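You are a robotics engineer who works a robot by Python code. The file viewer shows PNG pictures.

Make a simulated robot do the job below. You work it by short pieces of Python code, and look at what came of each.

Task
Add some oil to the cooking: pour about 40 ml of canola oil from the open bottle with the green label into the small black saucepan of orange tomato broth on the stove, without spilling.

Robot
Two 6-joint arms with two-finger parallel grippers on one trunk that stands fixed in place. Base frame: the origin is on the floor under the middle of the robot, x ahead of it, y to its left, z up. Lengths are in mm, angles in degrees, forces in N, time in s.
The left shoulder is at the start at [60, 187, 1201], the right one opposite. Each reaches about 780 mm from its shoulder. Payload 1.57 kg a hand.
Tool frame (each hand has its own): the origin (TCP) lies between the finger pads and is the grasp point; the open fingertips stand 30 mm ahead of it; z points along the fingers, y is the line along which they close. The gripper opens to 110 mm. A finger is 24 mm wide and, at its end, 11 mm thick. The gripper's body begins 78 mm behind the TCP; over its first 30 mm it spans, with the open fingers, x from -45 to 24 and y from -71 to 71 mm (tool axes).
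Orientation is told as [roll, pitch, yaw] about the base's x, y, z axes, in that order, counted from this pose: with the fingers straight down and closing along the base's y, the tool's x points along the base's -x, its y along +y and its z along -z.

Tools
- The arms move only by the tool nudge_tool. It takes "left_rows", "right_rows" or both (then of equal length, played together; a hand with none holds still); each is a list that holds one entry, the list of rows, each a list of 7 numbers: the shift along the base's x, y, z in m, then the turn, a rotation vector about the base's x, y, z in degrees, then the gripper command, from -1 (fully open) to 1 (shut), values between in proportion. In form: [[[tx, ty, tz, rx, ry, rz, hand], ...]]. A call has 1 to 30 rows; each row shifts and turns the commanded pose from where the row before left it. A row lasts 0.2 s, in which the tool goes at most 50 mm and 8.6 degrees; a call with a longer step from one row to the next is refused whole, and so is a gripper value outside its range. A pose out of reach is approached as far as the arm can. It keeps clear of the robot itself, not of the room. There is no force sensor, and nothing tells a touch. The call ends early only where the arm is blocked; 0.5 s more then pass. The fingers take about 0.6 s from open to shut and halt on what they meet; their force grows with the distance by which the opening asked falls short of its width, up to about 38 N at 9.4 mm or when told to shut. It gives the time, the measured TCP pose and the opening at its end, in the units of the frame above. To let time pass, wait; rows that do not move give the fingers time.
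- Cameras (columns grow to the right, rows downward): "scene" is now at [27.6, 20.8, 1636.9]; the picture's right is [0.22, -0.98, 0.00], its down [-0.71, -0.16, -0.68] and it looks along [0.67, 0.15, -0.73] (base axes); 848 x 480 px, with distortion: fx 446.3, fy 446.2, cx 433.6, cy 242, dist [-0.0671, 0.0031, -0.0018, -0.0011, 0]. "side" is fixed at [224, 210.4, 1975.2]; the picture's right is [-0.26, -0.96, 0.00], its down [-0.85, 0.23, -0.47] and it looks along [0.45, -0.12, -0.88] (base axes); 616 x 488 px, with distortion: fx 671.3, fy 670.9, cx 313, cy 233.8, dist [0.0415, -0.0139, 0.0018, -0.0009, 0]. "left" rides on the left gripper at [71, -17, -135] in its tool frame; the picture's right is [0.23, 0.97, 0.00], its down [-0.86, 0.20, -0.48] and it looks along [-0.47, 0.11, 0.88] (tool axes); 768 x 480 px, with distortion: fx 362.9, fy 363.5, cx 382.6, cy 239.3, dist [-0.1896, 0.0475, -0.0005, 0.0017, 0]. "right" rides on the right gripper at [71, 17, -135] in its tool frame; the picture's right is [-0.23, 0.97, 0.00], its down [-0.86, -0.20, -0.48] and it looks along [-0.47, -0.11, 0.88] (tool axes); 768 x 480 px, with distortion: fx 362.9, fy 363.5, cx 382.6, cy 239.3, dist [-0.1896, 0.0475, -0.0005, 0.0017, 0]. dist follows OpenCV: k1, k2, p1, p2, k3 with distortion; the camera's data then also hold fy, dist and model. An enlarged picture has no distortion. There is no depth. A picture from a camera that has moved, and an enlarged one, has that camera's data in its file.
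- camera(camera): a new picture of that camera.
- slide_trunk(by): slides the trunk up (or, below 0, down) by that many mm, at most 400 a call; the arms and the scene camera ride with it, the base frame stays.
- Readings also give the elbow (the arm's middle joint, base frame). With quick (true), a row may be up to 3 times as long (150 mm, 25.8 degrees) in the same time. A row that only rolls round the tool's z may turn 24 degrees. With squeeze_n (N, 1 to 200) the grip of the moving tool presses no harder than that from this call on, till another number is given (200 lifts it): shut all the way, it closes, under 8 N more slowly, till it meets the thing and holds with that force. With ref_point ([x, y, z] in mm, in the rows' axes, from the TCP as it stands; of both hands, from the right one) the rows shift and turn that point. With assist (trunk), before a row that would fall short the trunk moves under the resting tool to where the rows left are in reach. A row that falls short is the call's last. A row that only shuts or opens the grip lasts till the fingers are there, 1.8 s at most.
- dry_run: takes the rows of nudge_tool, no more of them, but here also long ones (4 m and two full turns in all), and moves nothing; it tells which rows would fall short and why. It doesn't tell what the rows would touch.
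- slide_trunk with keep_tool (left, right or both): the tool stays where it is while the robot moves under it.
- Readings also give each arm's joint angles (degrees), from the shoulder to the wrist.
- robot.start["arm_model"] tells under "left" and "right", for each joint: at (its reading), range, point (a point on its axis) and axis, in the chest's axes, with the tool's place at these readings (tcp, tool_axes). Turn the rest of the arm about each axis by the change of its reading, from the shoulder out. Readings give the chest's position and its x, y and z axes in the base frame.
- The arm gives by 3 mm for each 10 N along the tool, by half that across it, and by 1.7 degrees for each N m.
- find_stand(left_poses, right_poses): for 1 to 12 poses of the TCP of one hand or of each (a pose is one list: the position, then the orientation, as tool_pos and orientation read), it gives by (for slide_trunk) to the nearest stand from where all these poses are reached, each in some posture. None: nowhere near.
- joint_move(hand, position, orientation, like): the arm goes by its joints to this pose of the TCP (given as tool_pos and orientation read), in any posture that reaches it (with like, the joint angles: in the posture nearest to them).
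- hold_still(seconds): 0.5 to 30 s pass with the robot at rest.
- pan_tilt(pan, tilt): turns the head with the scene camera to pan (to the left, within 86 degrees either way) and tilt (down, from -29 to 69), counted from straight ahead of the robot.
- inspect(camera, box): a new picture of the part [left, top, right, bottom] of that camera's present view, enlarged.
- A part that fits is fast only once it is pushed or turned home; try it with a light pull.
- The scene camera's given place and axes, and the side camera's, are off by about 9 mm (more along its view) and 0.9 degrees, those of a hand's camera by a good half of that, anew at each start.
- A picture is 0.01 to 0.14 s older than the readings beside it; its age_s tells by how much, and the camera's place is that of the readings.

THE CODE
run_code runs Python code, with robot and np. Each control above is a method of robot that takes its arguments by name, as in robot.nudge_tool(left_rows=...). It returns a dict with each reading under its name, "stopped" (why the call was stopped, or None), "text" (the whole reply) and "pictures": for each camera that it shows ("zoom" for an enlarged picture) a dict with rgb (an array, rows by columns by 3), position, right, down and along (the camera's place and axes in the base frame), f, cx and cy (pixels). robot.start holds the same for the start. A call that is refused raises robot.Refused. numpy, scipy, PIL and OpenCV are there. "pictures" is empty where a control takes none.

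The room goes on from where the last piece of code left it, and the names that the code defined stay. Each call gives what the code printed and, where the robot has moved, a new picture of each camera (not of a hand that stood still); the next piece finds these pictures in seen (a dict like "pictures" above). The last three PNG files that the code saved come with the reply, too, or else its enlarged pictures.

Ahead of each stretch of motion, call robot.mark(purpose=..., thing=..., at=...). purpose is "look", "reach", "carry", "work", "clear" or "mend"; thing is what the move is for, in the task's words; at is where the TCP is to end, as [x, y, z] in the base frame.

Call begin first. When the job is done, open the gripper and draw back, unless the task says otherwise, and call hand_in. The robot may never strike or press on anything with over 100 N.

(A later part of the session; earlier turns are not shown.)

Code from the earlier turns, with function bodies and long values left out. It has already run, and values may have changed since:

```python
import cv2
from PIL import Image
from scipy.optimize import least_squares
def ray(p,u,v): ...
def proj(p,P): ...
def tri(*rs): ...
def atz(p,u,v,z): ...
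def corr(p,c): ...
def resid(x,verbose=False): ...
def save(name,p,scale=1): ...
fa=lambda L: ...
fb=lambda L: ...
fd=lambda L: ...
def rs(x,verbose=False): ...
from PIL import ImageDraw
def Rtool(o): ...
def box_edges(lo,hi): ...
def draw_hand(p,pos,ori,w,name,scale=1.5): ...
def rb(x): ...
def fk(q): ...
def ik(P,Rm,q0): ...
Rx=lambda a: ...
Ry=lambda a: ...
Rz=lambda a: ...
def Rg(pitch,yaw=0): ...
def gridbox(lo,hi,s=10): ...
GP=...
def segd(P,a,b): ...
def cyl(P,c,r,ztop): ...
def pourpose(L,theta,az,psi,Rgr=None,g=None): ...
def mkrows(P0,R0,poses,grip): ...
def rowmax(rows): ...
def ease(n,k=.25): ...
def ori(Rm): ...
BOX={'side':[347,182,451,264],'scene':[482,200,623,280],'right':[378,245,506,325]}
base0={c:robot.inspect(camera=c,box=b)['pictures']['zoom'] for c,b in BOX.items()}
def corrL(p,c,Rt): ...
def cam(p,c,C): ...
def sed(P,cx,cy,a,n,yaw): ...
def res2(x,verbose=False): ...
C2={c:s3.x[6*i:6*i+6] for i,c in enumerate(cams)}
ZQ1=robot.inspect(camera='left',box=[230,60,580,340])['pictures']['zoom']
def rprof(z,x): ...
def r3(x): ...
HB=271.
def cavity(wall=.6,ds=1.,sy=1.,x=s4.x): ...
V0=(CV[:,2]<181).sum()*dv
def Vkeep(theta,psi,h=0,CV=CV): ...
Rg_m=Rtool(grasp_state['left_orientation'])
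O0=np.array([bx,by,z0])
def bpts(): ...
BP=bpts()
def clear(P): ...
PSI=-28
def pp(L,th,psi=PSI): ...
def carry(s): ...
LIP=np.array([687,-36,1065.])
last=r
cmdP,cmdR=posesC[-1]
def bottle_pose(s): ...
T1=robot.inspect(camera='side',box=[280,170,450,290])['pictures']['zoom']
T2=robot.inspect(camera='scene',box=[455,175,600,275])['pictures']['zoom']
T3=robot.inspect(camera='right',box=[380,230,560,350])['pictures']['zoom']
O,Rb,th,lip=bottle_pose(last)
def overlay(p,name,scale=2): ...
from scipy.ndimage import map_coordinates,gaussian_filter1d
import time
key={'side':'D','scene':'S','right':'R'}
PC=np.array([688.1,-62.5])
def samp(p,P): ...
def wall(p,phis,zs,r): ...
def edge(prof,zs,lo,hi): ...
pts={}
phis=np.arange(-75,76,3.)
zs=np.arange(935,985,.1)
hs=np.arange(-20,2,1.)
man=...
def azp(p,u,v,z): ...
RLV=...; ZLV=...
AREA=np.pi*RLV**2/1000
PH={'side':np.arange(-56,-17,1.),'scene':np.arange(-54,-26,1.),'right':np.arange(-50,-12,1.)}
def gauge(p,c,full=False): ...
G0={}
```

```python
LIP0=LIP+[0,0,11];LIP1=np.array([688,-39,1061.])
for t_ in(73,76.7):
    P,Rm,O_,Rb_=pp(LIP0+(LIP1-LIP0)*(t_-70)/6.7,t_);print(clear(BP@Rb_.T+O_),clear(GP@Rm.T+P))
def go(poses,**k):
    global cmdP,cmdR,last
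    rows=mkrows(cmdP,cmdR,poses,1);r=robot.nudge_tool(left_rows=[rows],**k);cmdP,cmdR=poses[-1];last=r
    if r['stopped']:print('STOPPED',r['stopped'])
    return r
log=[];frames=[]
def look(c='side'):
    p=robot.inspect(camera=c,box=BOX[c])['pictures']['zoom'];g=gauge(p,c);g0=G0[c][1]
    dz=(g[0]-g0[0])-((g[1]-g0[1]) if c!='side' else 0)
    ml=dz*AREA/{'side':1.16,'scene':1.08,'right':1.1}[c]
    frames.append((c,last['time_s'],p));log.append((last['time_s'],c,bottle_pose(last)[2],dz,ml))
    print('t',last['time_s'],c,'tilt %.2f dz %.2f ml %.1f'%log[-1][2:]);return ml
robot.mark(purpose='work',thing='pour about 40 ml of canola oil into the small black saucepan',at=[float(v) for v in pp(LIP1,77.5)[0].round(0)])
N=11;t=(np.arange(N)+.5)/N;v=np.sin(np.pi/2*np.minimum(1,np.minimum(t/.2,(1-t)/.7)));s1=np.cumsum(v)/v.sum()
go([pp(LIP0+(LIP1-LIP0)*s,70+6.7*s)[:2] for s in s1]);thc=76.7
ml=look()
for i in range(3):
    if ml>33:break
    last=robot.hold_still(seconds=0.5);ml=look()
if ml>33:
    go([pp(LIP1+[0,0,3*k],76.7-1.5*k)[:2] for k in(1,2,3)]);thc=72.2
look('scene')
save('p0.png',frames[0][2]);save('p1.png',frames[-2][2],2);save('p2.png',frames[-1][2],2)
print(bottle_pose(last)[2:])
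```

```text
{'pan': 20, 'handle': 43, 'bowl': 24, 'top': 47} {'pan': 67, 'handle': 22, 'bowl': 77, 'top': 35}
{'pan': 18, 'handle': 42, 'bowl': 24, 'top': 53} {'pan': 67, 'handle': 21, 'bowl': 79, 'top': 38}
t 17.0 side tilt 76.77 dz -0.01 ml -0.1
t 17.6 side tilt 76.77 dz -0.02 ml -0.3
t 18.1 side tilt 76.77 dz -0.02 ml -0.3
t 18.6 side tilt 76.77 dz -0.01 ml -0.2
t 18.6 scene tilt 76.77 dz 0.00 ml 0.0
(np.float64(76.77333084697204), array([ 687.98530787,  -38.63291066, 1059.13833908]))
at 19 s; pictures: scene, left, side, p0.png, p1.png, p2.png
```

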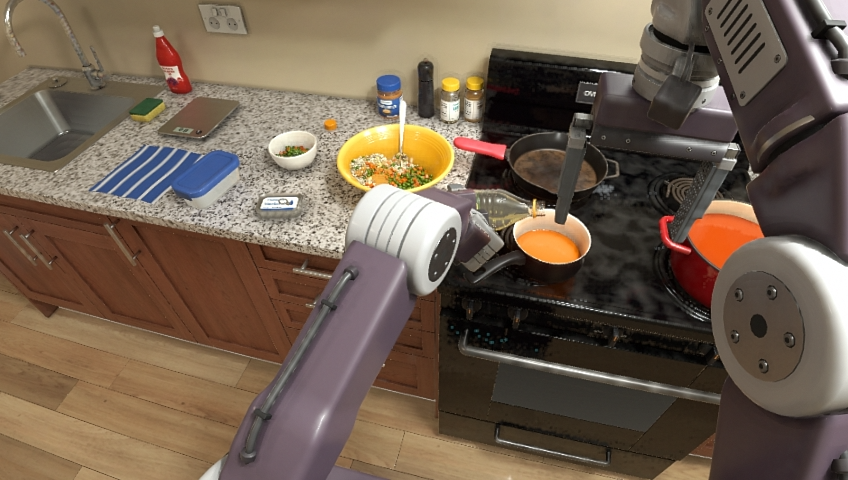

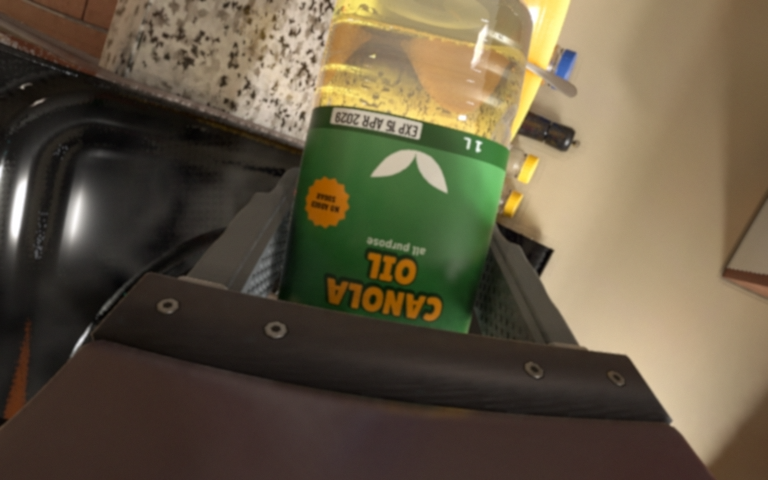

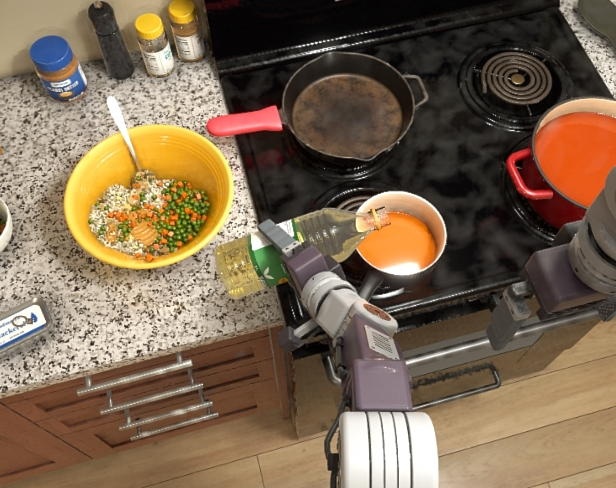

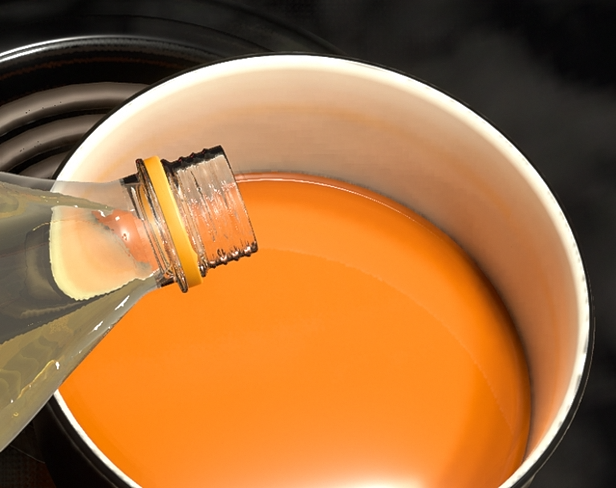

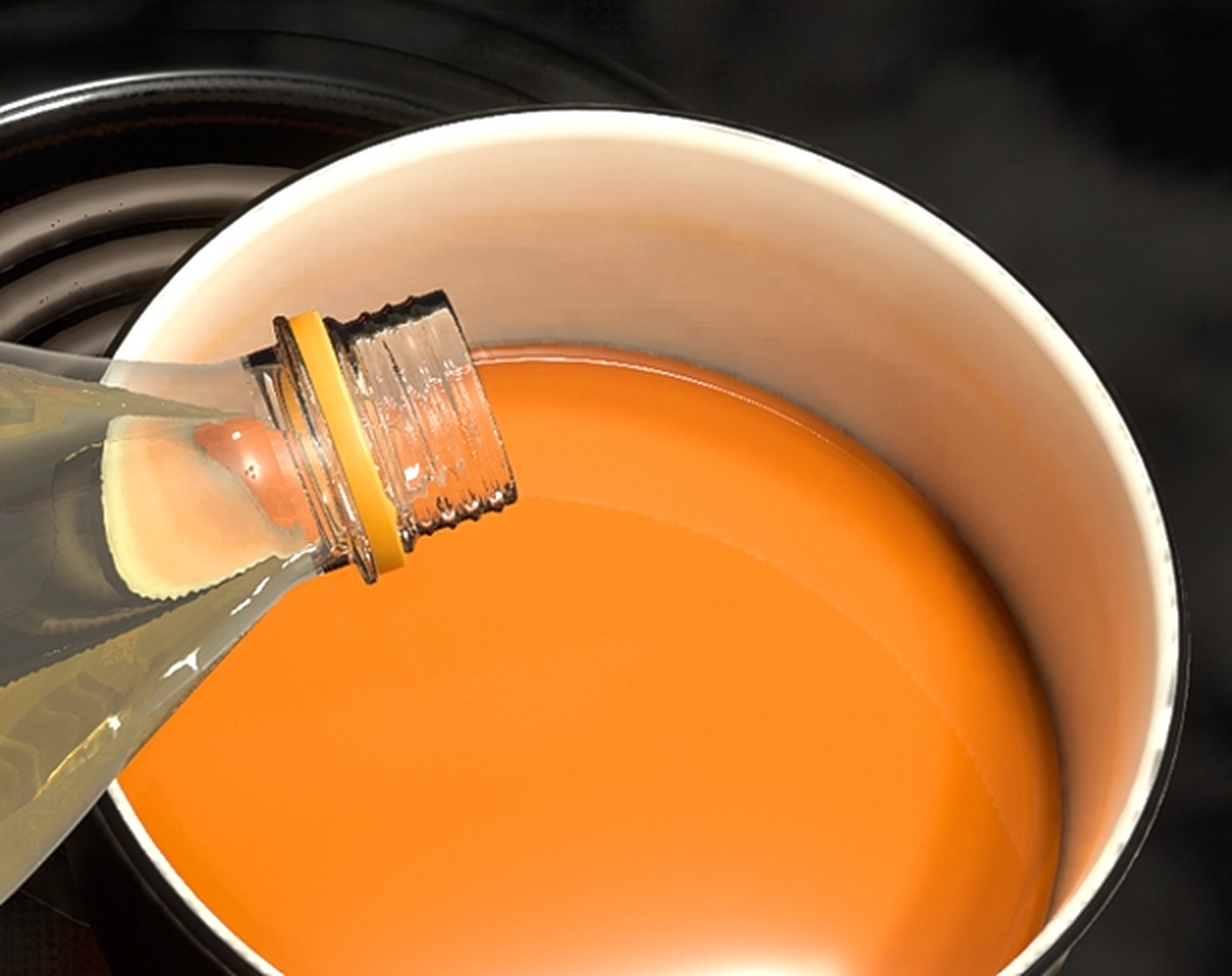

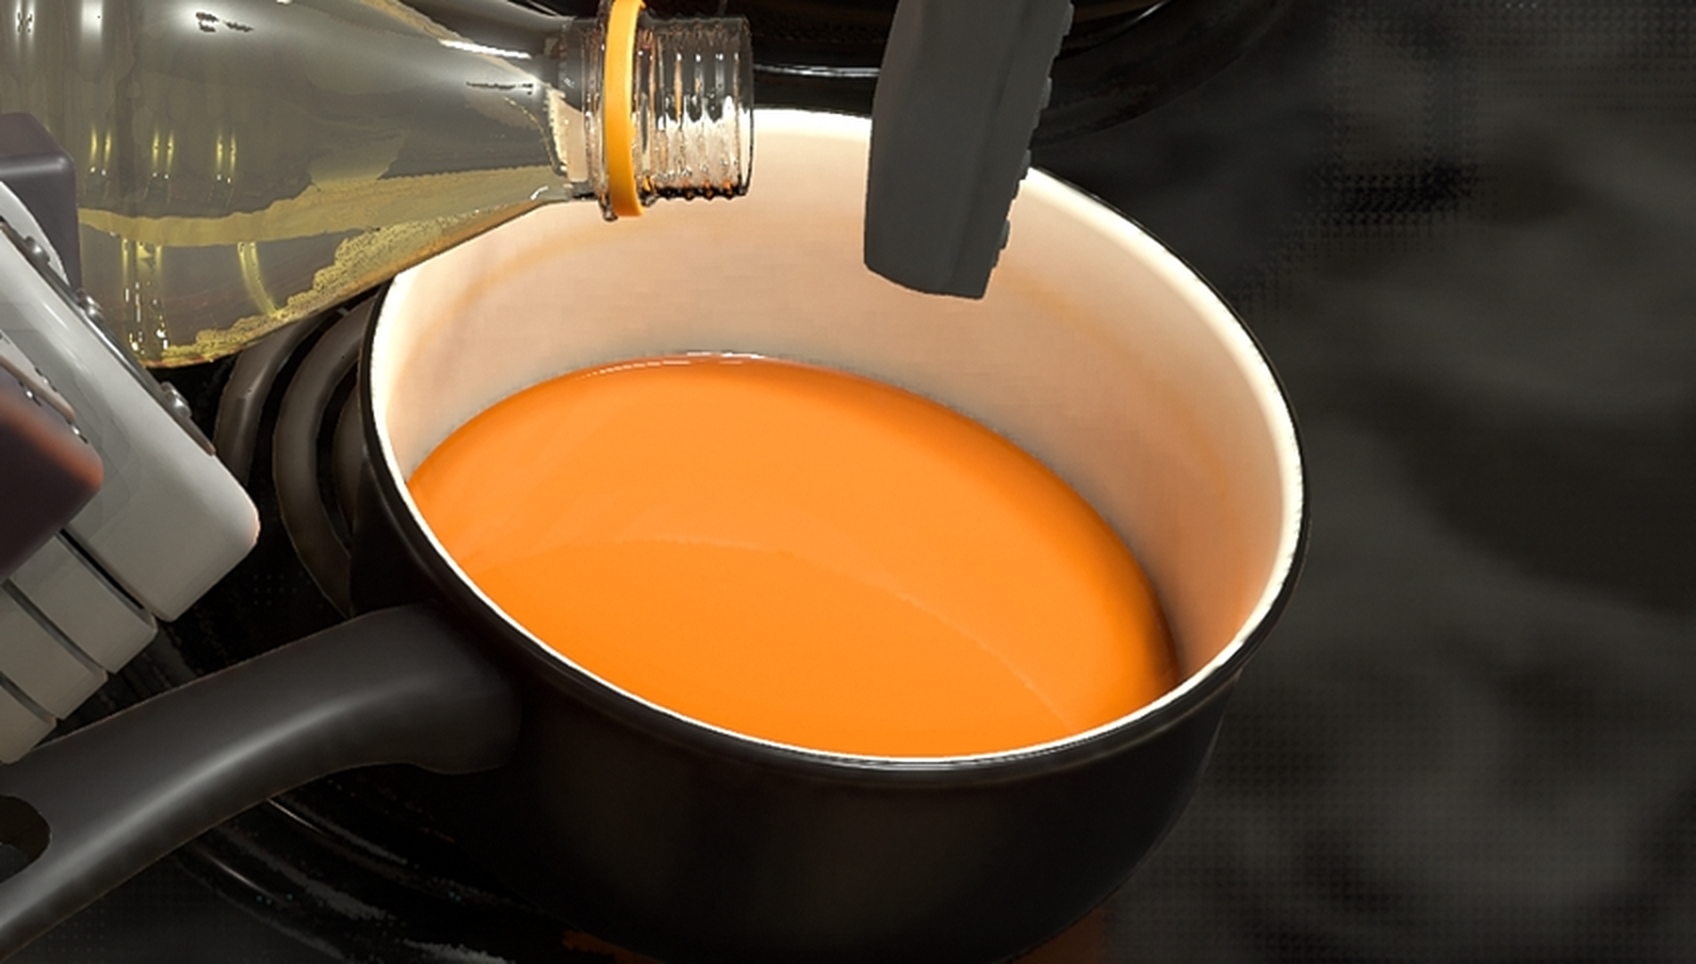

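```python
ref_scene=frames[-1][2]
HL={}
def handshot():
    p=robot.inspect(camera='left',box=[400,0,560,160])['pictures']['zoom'];HL[last['time_s']]=(p,dict(last,pictures=None));return p
handshot()
def stream(p):
    a=p['rgb'][125:170,330:420].astype(float);b=ref_scene['rgb'][125:170,330:420].astype(float)
    d=(a-b).mean(0);d-=np.median(d,axis=0);return np.abs(d).max()
for i in range(5):
    thc+=0.4
    go([pp(LIP1,thc)[:2]])
    ml=look('side');look('scene');sv=stream(frames[-1][2]);print('  cmd',round(thc,2),'stream',round(sv,1))
    if sv>8 or ml>1.5:break
save('p0.png',handshot());save('p1.png',frames[-2][2],2);save('p2.png',frames[-1][2],2)
```

```text
t 19.1 side tilt 76.77 dz -0.02 ml -0.2
t 19.1 scene tilt 76.77 dz 0.00 ml 0.0
  cmd 77.1 stream 0.7
t 19.8 side tilt 77.40 dz -0.03 ml -0.4
t 19.8 scene tilt 77.40 dz -0.01 ml -0.2
  cmd 77.5 stream 0.6
t 20.4 side tilt 77.94 dz -0.00 ml -0.1
t 20.4 scene tilt 77.94 dz -0.02 ml -0.3
  cmd 77.9 stream 2.0
t 21.0 side tilt 77.88 dz -2.22 ml -29.9
t 21.0 scene tilt 77.88 dz -2.03 ml -29.3
  cmd 78.3 stream 4.1
t 21.7 side tilt 78.29 dz -2.12 ml -28.5
t 21.7 scene tilt 78.29 dz -3.06 ml -44.3
  cmd 78.7 stream 6.1
at 22 s; pictures: scene, left, side, p0.png, p1.png, p2.png
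```

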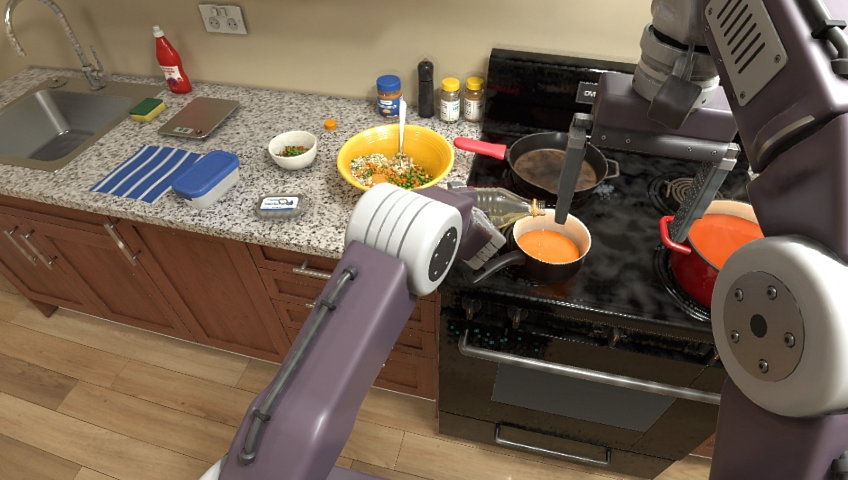

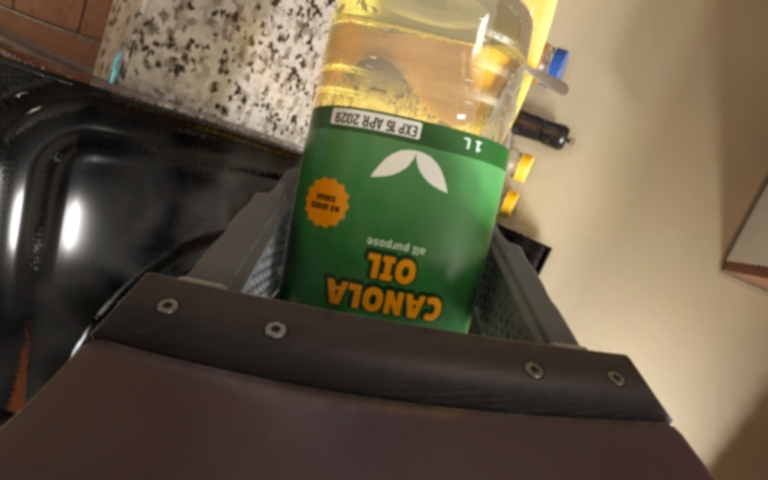

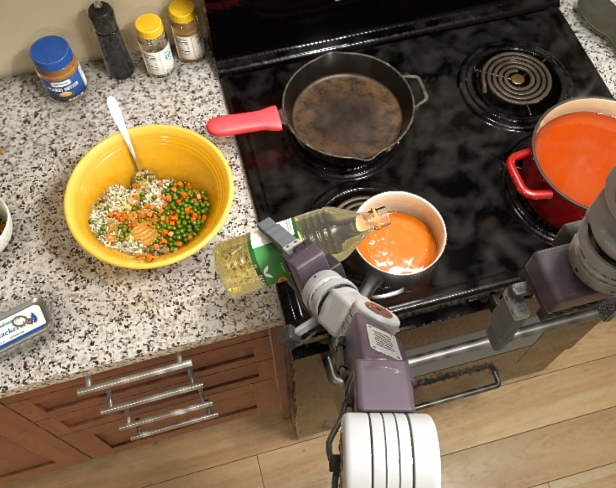

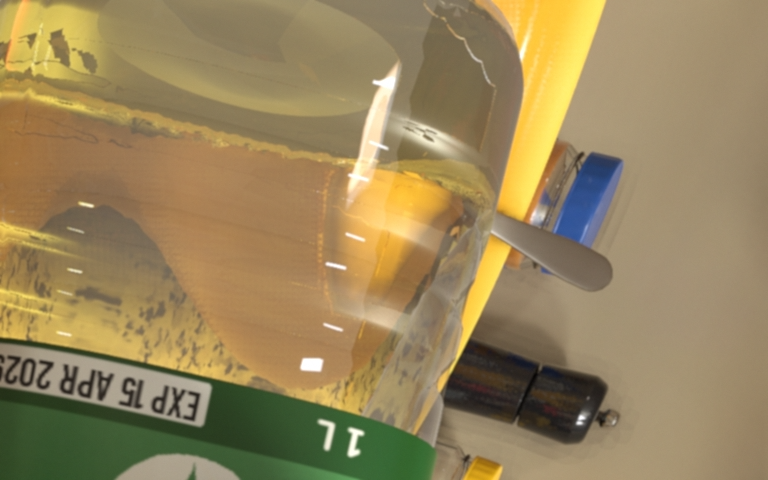

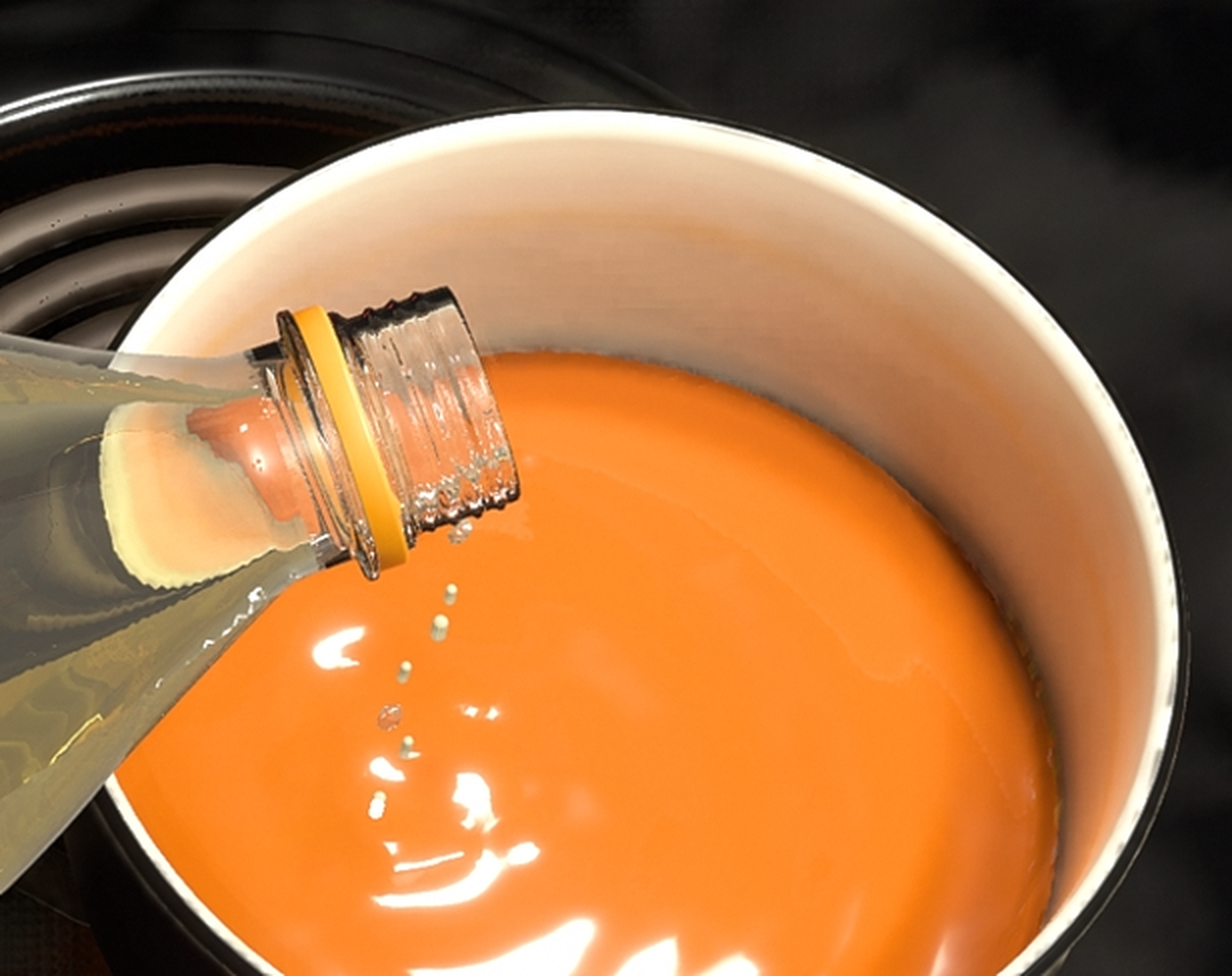

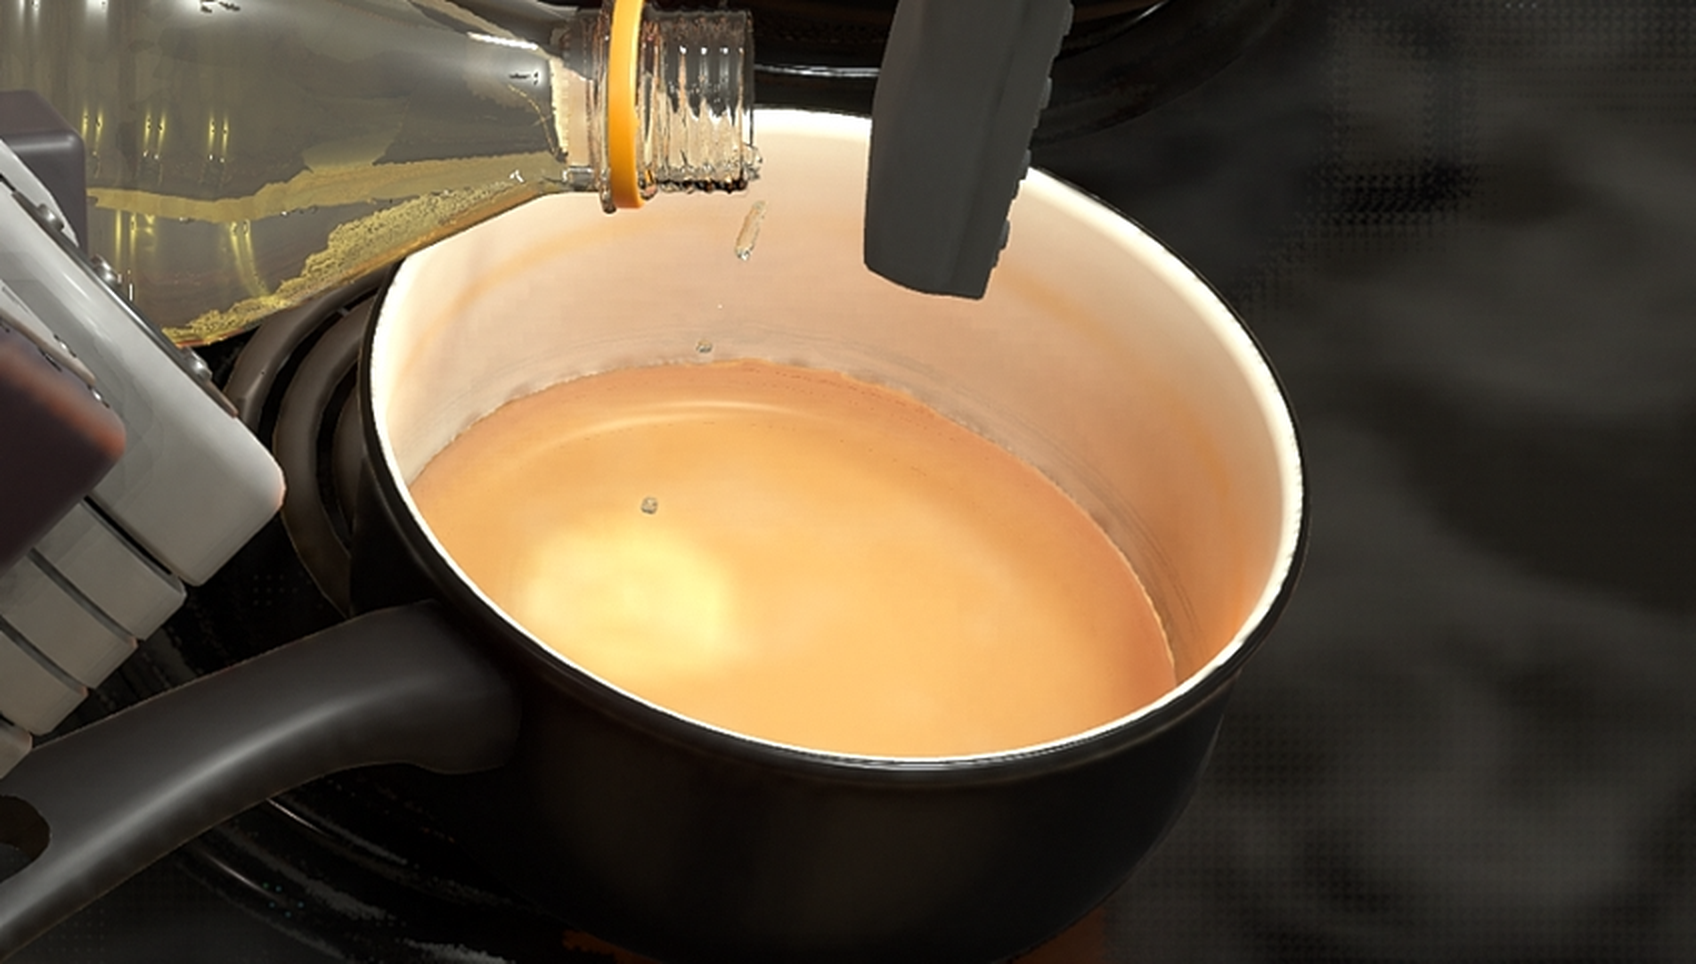

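```python
last=robot.hold_still(seconds=0.5)
look('side');look('scene');hp=handshot()
print(last['left_orientation'],last['left_tool_pos'])
sd=[f for f in frames if f[0]=='side'][-4:];sc=[f for f in frames if f[0]=='scene'][-4:]
print([f[1] for f in sd])
Image.fromarray(np.vstack([np.hstack([sd[0][2]['rgb'],sd[1][2]['rgb']]),np.hstack([sd[2][2]['rgb'],sd[3][2]['rgb']])])).save('p0.png')
Image.fromarray(np.vstack([np.hstack([sc[0][2]['rgb'],sc[1][2]['rgb']]),np.hstack([sc[2][2]['rgb'],sc[3][2]['rgb']])])).save('p1.png')
Image.fromarray(np.vstack([v[0]['rgb'] for v in HL.values()])).save('p2.png')
```

```text
t 24.9 side tilt 78.29 dz -0.51 ml -6.9
t 24.9 scene tilt 78.29 dz -0.83 ml -12.0
[59.6, -1.0, -70.7] [685.5, 133.4, 1039.7]
[20.4, 21.0, 21.7, 24.9]
at 25 s; pictures: scene, side, p0.png, p1.png, p2.png
```

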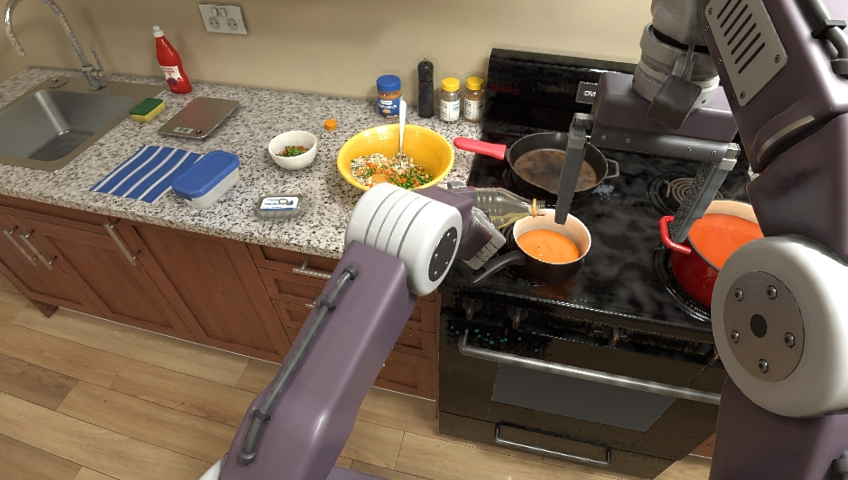

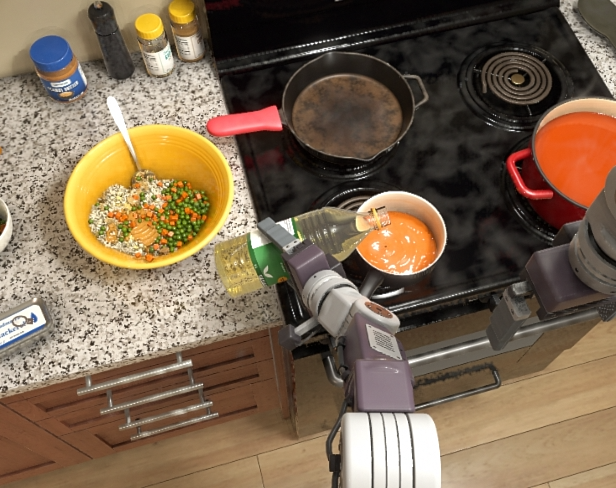

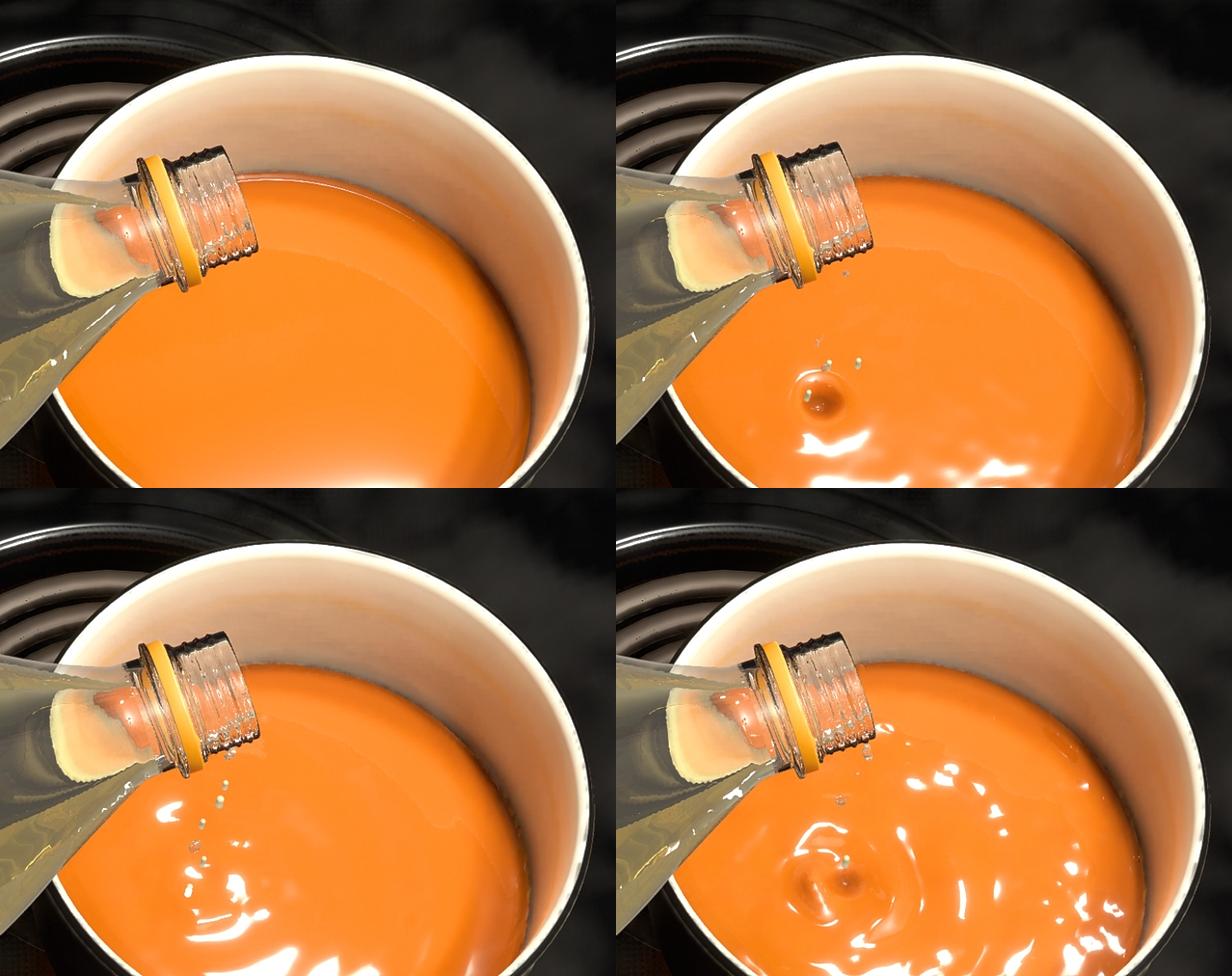

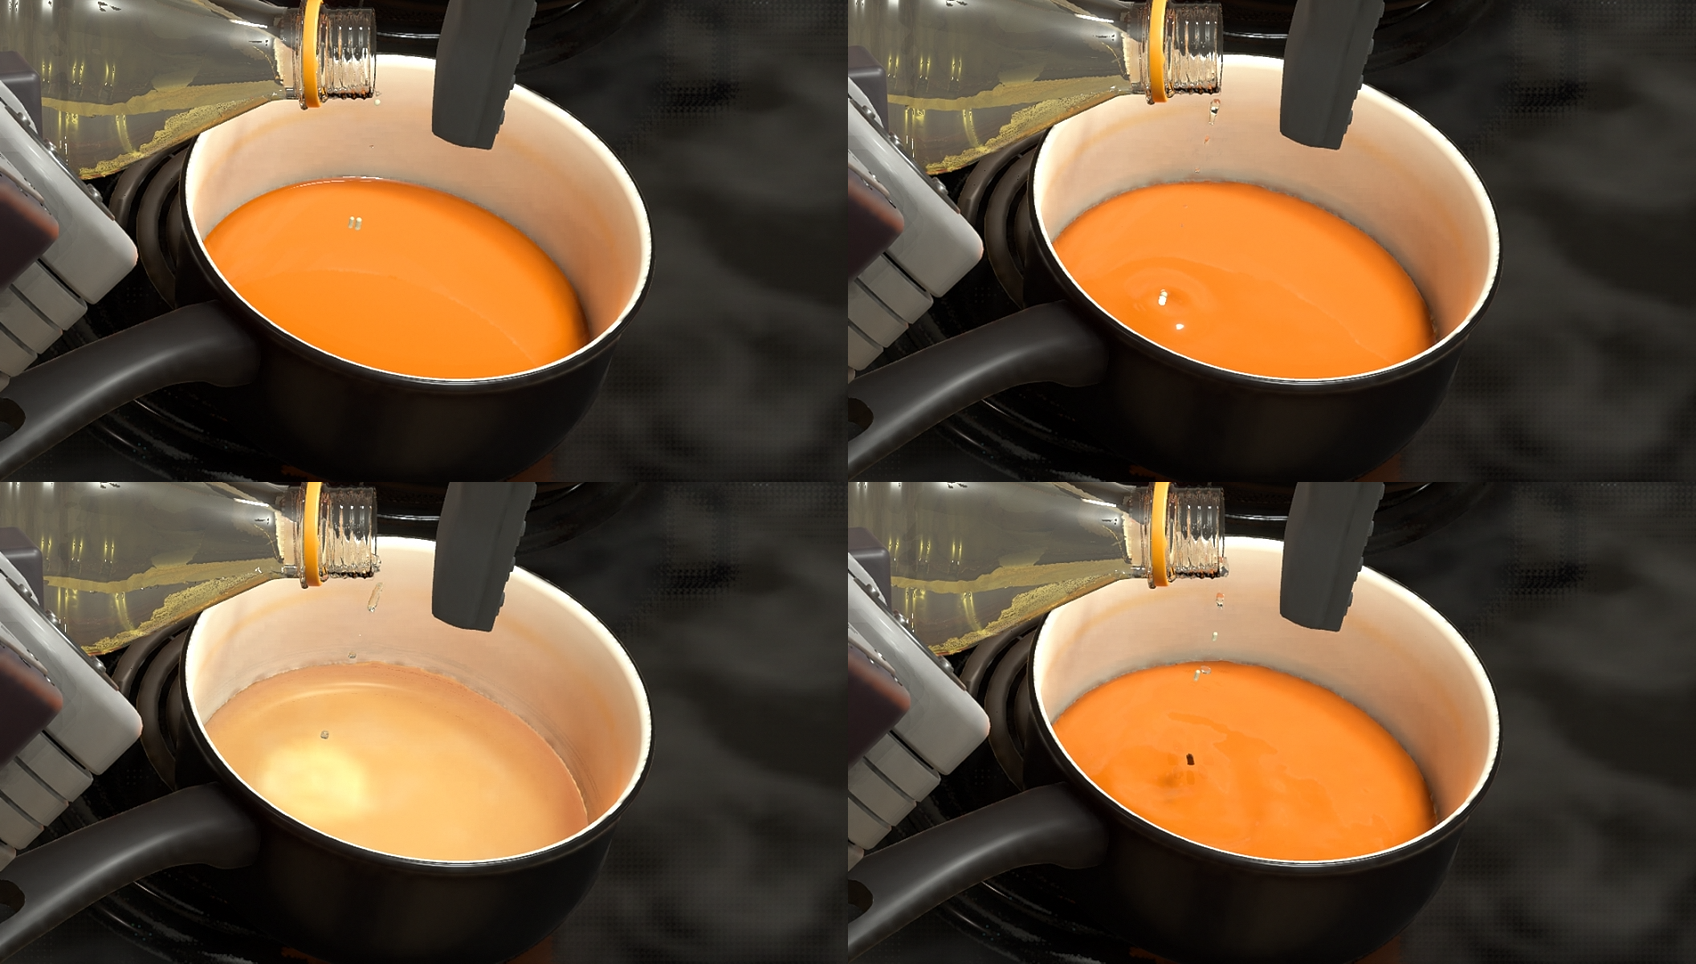

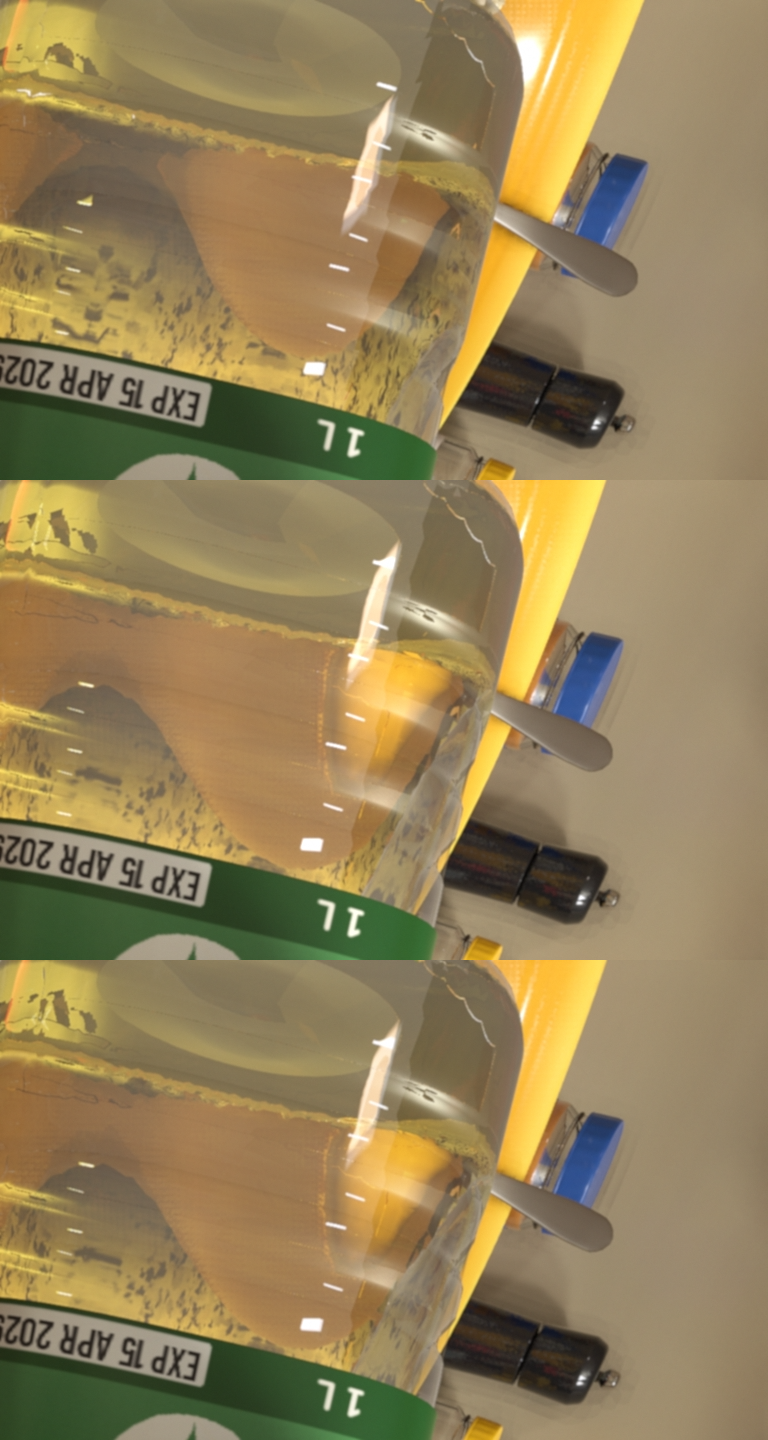

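```python
# hand camera pose in the bottle's frame (fixed while the grip holds)
cq=corrL(ZQ1,C2['L'],Rg_m)
def incam(p):
    q=dict(p);q['position']=cq['position']-O0
    for k in('right','down','along'):q[k]=cq[k]
    return q
def unwrap(p,a=40.0):
    ang=np.radians(np.arange(100,190,.1));zz=np.arange(10,62,.1)
    k=a/(abs(np.cos(ang))**3.15+abs(np.sin(ang)/.975)**3.15)**(1/3.15)
    P=np.stack([k*np.cos(ang)+0*zz[:,None],k*np.sin(ang)+0*zz[:,None],zz[:,None]+0*ang],-1)
    return samp(incam(p),P),P
ims=[]
for t_,(p,s) in HL.items():
    O_,Rb_,th_,lip_=bottle_pose(s);w,P=unwrap(p)
    H=(O_+P@Rb_.T)[...,2]-lip_[2]
    im=w.copy()
    for h in(0,4,8):im[(abs(H-h)<.04)&(np.arange(im.shape[0])[:,None]%12<4)]=(255,0,0) if h==0 else (0,0,255)
    ims.append(im[:,200:800].astype(np.uint8));print(t_,th_,lip_,p['position'],p['age_s'])
Image.fromarray(np.hstack(ims)).save('u.png')
Image.fromarray(np.hstack([cv2.resize(v[0]['rgb'][170:450,320:520],None,fx=3,fy=3,interpolation=cv2.INTER_CUBIC) for v in HL.values()])).save('v.png')
for f in frames:
    if f[0]=='side' and f[1]>20:
        p=corr(f[2],C2['D']);zs=np.arange(ZLV-8,ZLV+8,.1);ph=np.arange(-75,15,1.);w=wall(p,ph,zs,RLV)
        q=gaussian_filter1d(w[...,2]/w[...,0],2,axis=1);a=q[:15].mean(0);b=q[-25:].mean(0);ff=np.clip((q-a)/(b-a),0,1)
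        print(f[1],(zs[-1]-ff.sum(0)*.1).reshape(-1,6).mean(1).round(1))
```

```text
18.6 76.77333084697204 [ 687.98530787  -38.63291066 1059.13833908] [ 544.6  159.3 1083.3] 0.033
21.7 78.28864888372131 [ 686.75265518  -39.2687222  1061.67969018] [ 544.2  159.7 1092.4] 0.022
24.9 78.28864888372131 [ 686.75265518  -39.1687222  1061.47969018] [ 544.3  159.8 1092.3] 0.029
20.4 [950.9 950.7 950.7 950.4 949.9 949.6 949.1 948.5 948.1 947.6 947.4 946.1
 948.5 948.6 949.6]
21.0 [949.1 948.5 948.4 948.6 948.7 948.7 948.5 948.3 948.4 948.4 948.3 946.8
 946.1 946.7 949.6]
21.7 [948.6 948.5 948.5 948.8 948.9 948.7 948.6 948.3 948.3 948.4 948.3 946.7
 947.1 947.9 950.8]
24.9 [950.2 950.4 950.2 950.5 950.3 950.1 950.4 950.2 950.2 949.7 949.2 947.1
 946.2 946.6 950.5]
at 25 s; pictures: u.png, v.png
```

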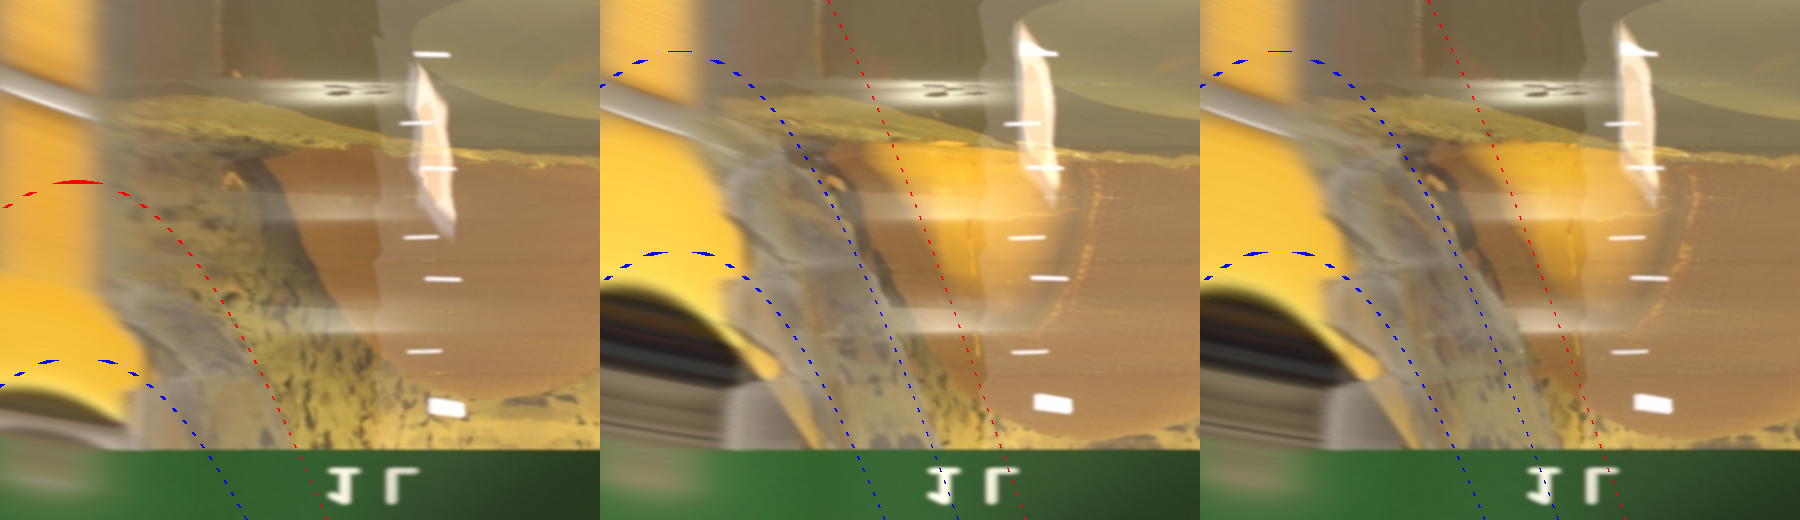

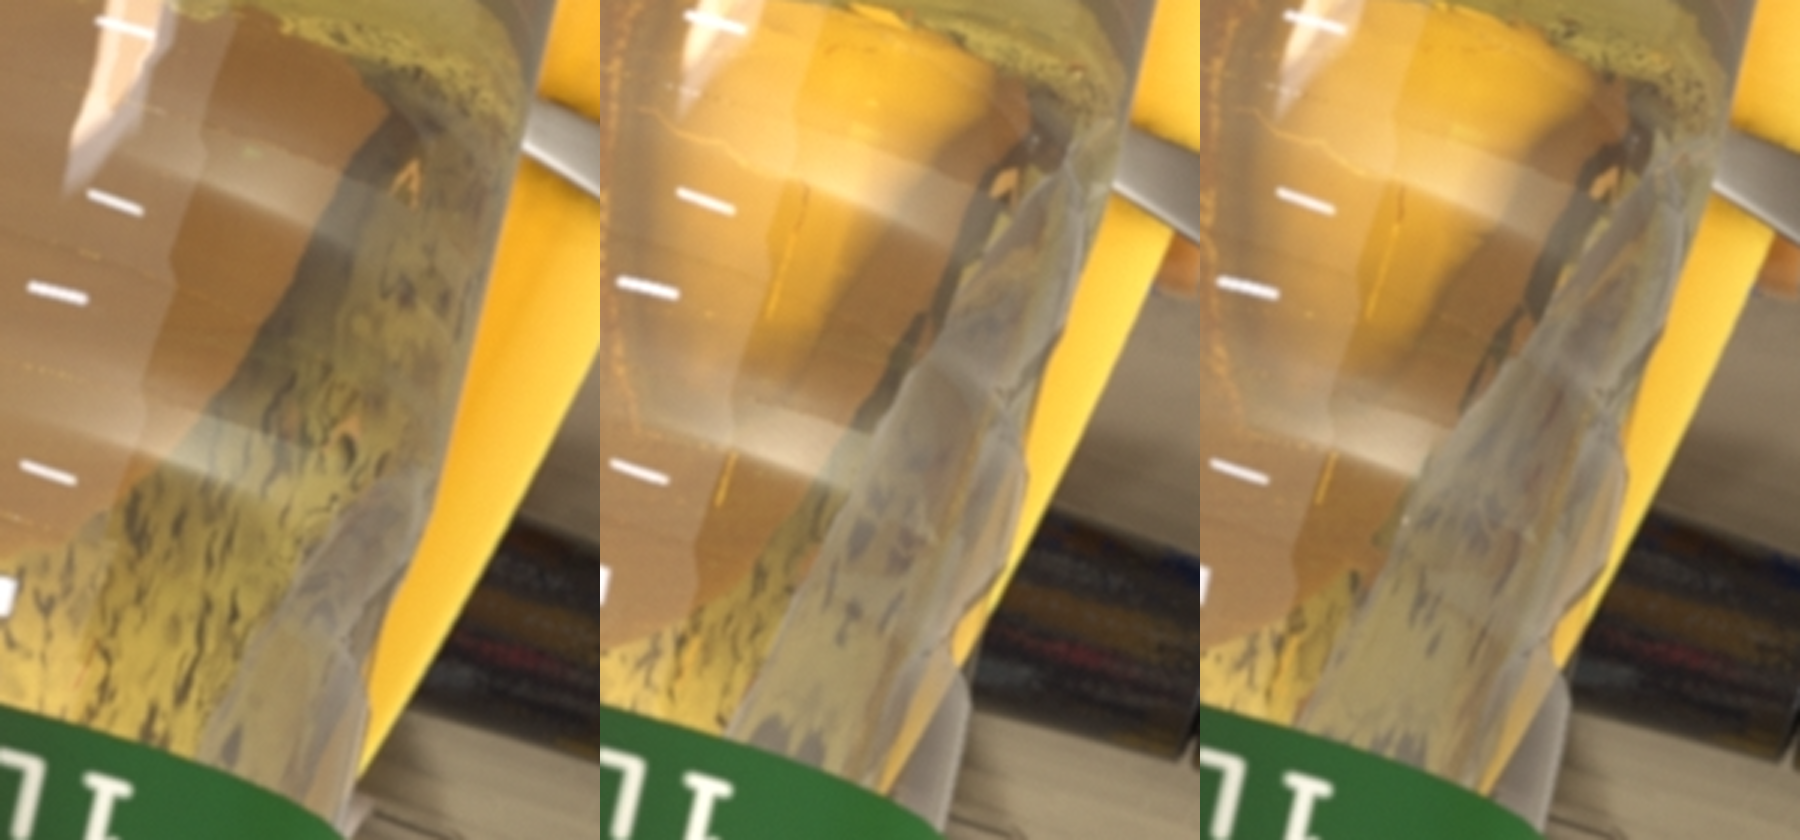

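```python
_,PU=unwrap(HL[18.6][0])
ang=np.arange(100,190,.1);zzU=np.arange(10,62,.1)
PUs=PU[(zzU>40)&(zzU<54)][::3][:,(ang>128)&(ang<175)]
hs=np.arange(-6,8.01,.1)
def bgauge(p,s,plot=False):
    O_,Rb_,th_,lip_=bottle_pose(s)
    H=(O_+PUs@Rb_.T)[...,2]-lip_[2];w=samp(incam(p),PUs)
    q=w[...,2]/(w[...,0]+w[...,1])*2
    prof=np.array([np.interp(hs,H[i][::-1],q[i][::-1]) for i in range(len(H))]).mean(0)
    g=gaussian_filter1d(prof,3,order=1);m=(hs>-4)&(hs<5.2);j=np.argmax(np.where(m,g,-1))
    wgt=np.clip(g[max(j-6,0):j+7]-g[j]*.4,0,None);h=(hs[max(j-6,0):j+7]*wgt).sum()/wgt.sum()
    return (h,th_,prof) if plot else (h,th_)
# table of oil kept in the bottle for tilt and head
CVf,dvf=cavity(ds=1.0)
TH=np.arange(72,81.01,1.);HH=np.arange(-8,8.01,1.);TAB=np.zeros((len(TH),len(HH)))
for i,t_ in enumerate(TH):
    Rb_=Rx(t_)@Rz(PSI);zc=np.sort((CVf-Rz(-PSI)@np.array([0,-13.5,HB]))@Rb_[2]);TAB[i]=np.searchsorted(zc,HH)*dvf
from scipy.interpolate import RectBivariateSpline
VK=RectBivariateSpline(TH,HH,TAB)
import matplotlib;matplotlib.use('Agg');import matplotlib.pyplot as plt
plt.figure(figsize=(9,4))
for t_,(p,s) in HL.items():
    h,th_,prof=bgauge(p,s,True);plt.plot(hs,prof,label=str(t_));print(t_,round(th_,2),round(h,2),float(VK(th_,h)[0,0]).__round__(1))
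plt.legend();plt.grid();plt.savefig('g.png')
print('ml/mm',VK(78.5,3,dy=1),'ml/deg',VK(78.5,3,dx=1))
```

```text
Traceback (most recent call last):
  File "code26", line 21, in <module>
    import matplotlib;matplotlib.use('Agg');import matplotlib.pyplot as plt
    ^^^^^^^^^^^^^^^^^
ModuleNotFoundError: No module named 'matplotlib'
at 25 s; pictures: none, as the robot has not moved
```

```python
for t_,(p,s) in HL.items():
    h,th_,prof=bgauge(p,s,True);print(t_,round(th_,2),round(h,2),round(float(VK(th_,h)[0,0]),1));print((prof[40:120:3]*100).round(0).astype(int))
print(hs[40:120:3].round(1))
print('ml/mm',VK(78.5,3,dy=1),'ml/deg',VK(78.5,3,dx=1))
t0=time.time();bgauge(p,s);print(time.time()-t0)
```

```text
18.6 76.77 0.05 959.6
[54 53 53 52 52 52 55 62 69 69 70 72 72 72 72 73 71 64 56 51 47 43 41 39
 38 39 39]
21.7 78.29 3.46 959.2
[60 60 60 60 57 56 57 56 54 52 52 52 53 55 55 58 59 58 62 73 72 71 73 73
 72 72 72]
24.9 78.29 2.33 942.7
[60 60 60 60 58 56 56 56 54 52 52 52 53 55 58 66 72 70 69 69 70 71 71 72
 73 72 71]
[-2.  -1.7 -1.4 -1.1 -0.8 -0.5 -0.2  0.1  0.4  0.7  1.   1.3  1.6  1.9
  2.2  2.5  2.8  3.1  3.4  3.7  4.   4.3  4.6  4.9  5.2  5.5  5.8]
ml/mm [[14.7750053]] ml/deg [[-35.02843079]]
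0.014780282974243164
at 25 s; pictures: none, as the robot has not moved
```

```python
hs=np.arange(-10,8.01,.1);VREF=959.6
def bg(p,s,Vexp):
    O_,Rb_,th_,lip_=bottle_pose(s)
    H=(O_+PUs@Rb_.T)[...,2]-lip_[2];w=samp(incam(p),PUs);q=w[...,2]/(w[...,0]+w[...,1])*2
    prof=np.array([np.interp(hs,H[i][::-1],q[i][::-1]) for i in range(len(H))]).mean(0)
    g=gaussian_filter1d(prof,3,order=1);he=np.interp(VREF-Vexp,VK(th_,hs)[0],hs)
    j=np.argmax(np.where(abs(hs-he)<1.8,g,-1));sl=slice(max(j-6,0),j+7)
    wgt=np.clip(g[sl]-g[j]*.4,0,None);h=(hs[sl]*wgt).sum()/wgt.sum()
    return VREF-float(VK(th_,h)[0,0]),h,th_
HS=[];LOG=[]
def both(Vexp):
    p=robot.inspect(camera='left',box=[400,0,560,160])['pictures']['zoom'];HS.append((p,dict(last,pictures=None)))
    vb,h,th_=bg(p,last,Vexp)
    ps=robot.inspect(camera='side',box=BOX['side'])['pictures']['zoom'];frames.append(('side',last['time_s'],ps))
    dz=gauge(ps,'side')[0]-G0['side'][1][0];vp=(dz+2.15)*AREA/1.16
    LOG.append((last['time_s'],th_,h,vb,vp));print('t %.1f tilt %.2f h %.2f bottle %.1f pan %.1f'%LOG[-1])
    return vb,vp
V=27;hist=[];raised=0
for i in range(16):
    vb,vp=both(V);V=.7*vb+.3*np.clip(vp,vb-10,vb+10);hist.append(V)
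    if V>=37.5:break
    if len(hist)>=3 and hist[-1]-hist[-3]<1.5 and V<35 and raised<2:
        thc+=.4;raised+=1;go([pp(LIP1,thc)[:2]]);hist=[]
    elif len(hist)>=3 and hist[-1]-hist[-3]<1.0 and V>=36.5:break
    else:last=robot.hold_still(seconds=0.5)
th1=thc
go([pp(LIP1+[0,0,3*s],th1+(76.0-th1)*s)[:2] for s in(.45,.85,1)]);thc=76.0
last=robot.hold_still(seconds=1.5)
both(V);look('scene')
save('p0.png',HS[-1][0]);save('p1.png',frames[-2][2],2);save('p2.png',frames[-1][2],2)
```

```text
t 24.9 tilt 78.29 h 2.17 bottle 19.3 pan 23.0
t 28.2 tilt 78.29 h 1.98 bottle 22.1 pan 23.9
t 28.9 tilt 78.29 h 1.87 bottle 23.7 pan 23.6
t 29.6 tilt 78.29 h 1.88 bottle 23.6 pan 23.8
t 30.2 tilt 78.99 h 4.62 bottle 7.5 pan 25.1
t 30.9 tilt 78.99 h 4.04 bottle 16.1 pan 25.3
t 31.6 tilt 78.99 h 3.95 bottle 17.6 pan 25.5
t 32.3 tilt 78.99 h 3.62 bottle 22.6 pan 57.2
t 33.0 tilt 78.99 h 3.30 bottle 27.4 pan 24.3
t 33.7 tilt 78.99 h 3.11 bottle 30.4 pan 25.3
t 34.3 tilt 78.99 h 3.07 bottle 31.0 pan 35.3
t 35.0 tilt 78.99 h 2.94 bottle 33.0 pan 30.4
t 35.7 tilt 78.99 h 2.86 bottle 34.2 pan 38.2
t 36.4 tilt 78.99 h 2.70 bottle 36.7 pan 43.3
t 39.1 tilt 75.79 h -3.48 bottle 17.3 pan 44.1
t 39.1 scene tilt 75.79 dz 0.80 ml 11.6
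at 39 s; pictures: scene, left, side, p0.png, p1.png, p2.png
```

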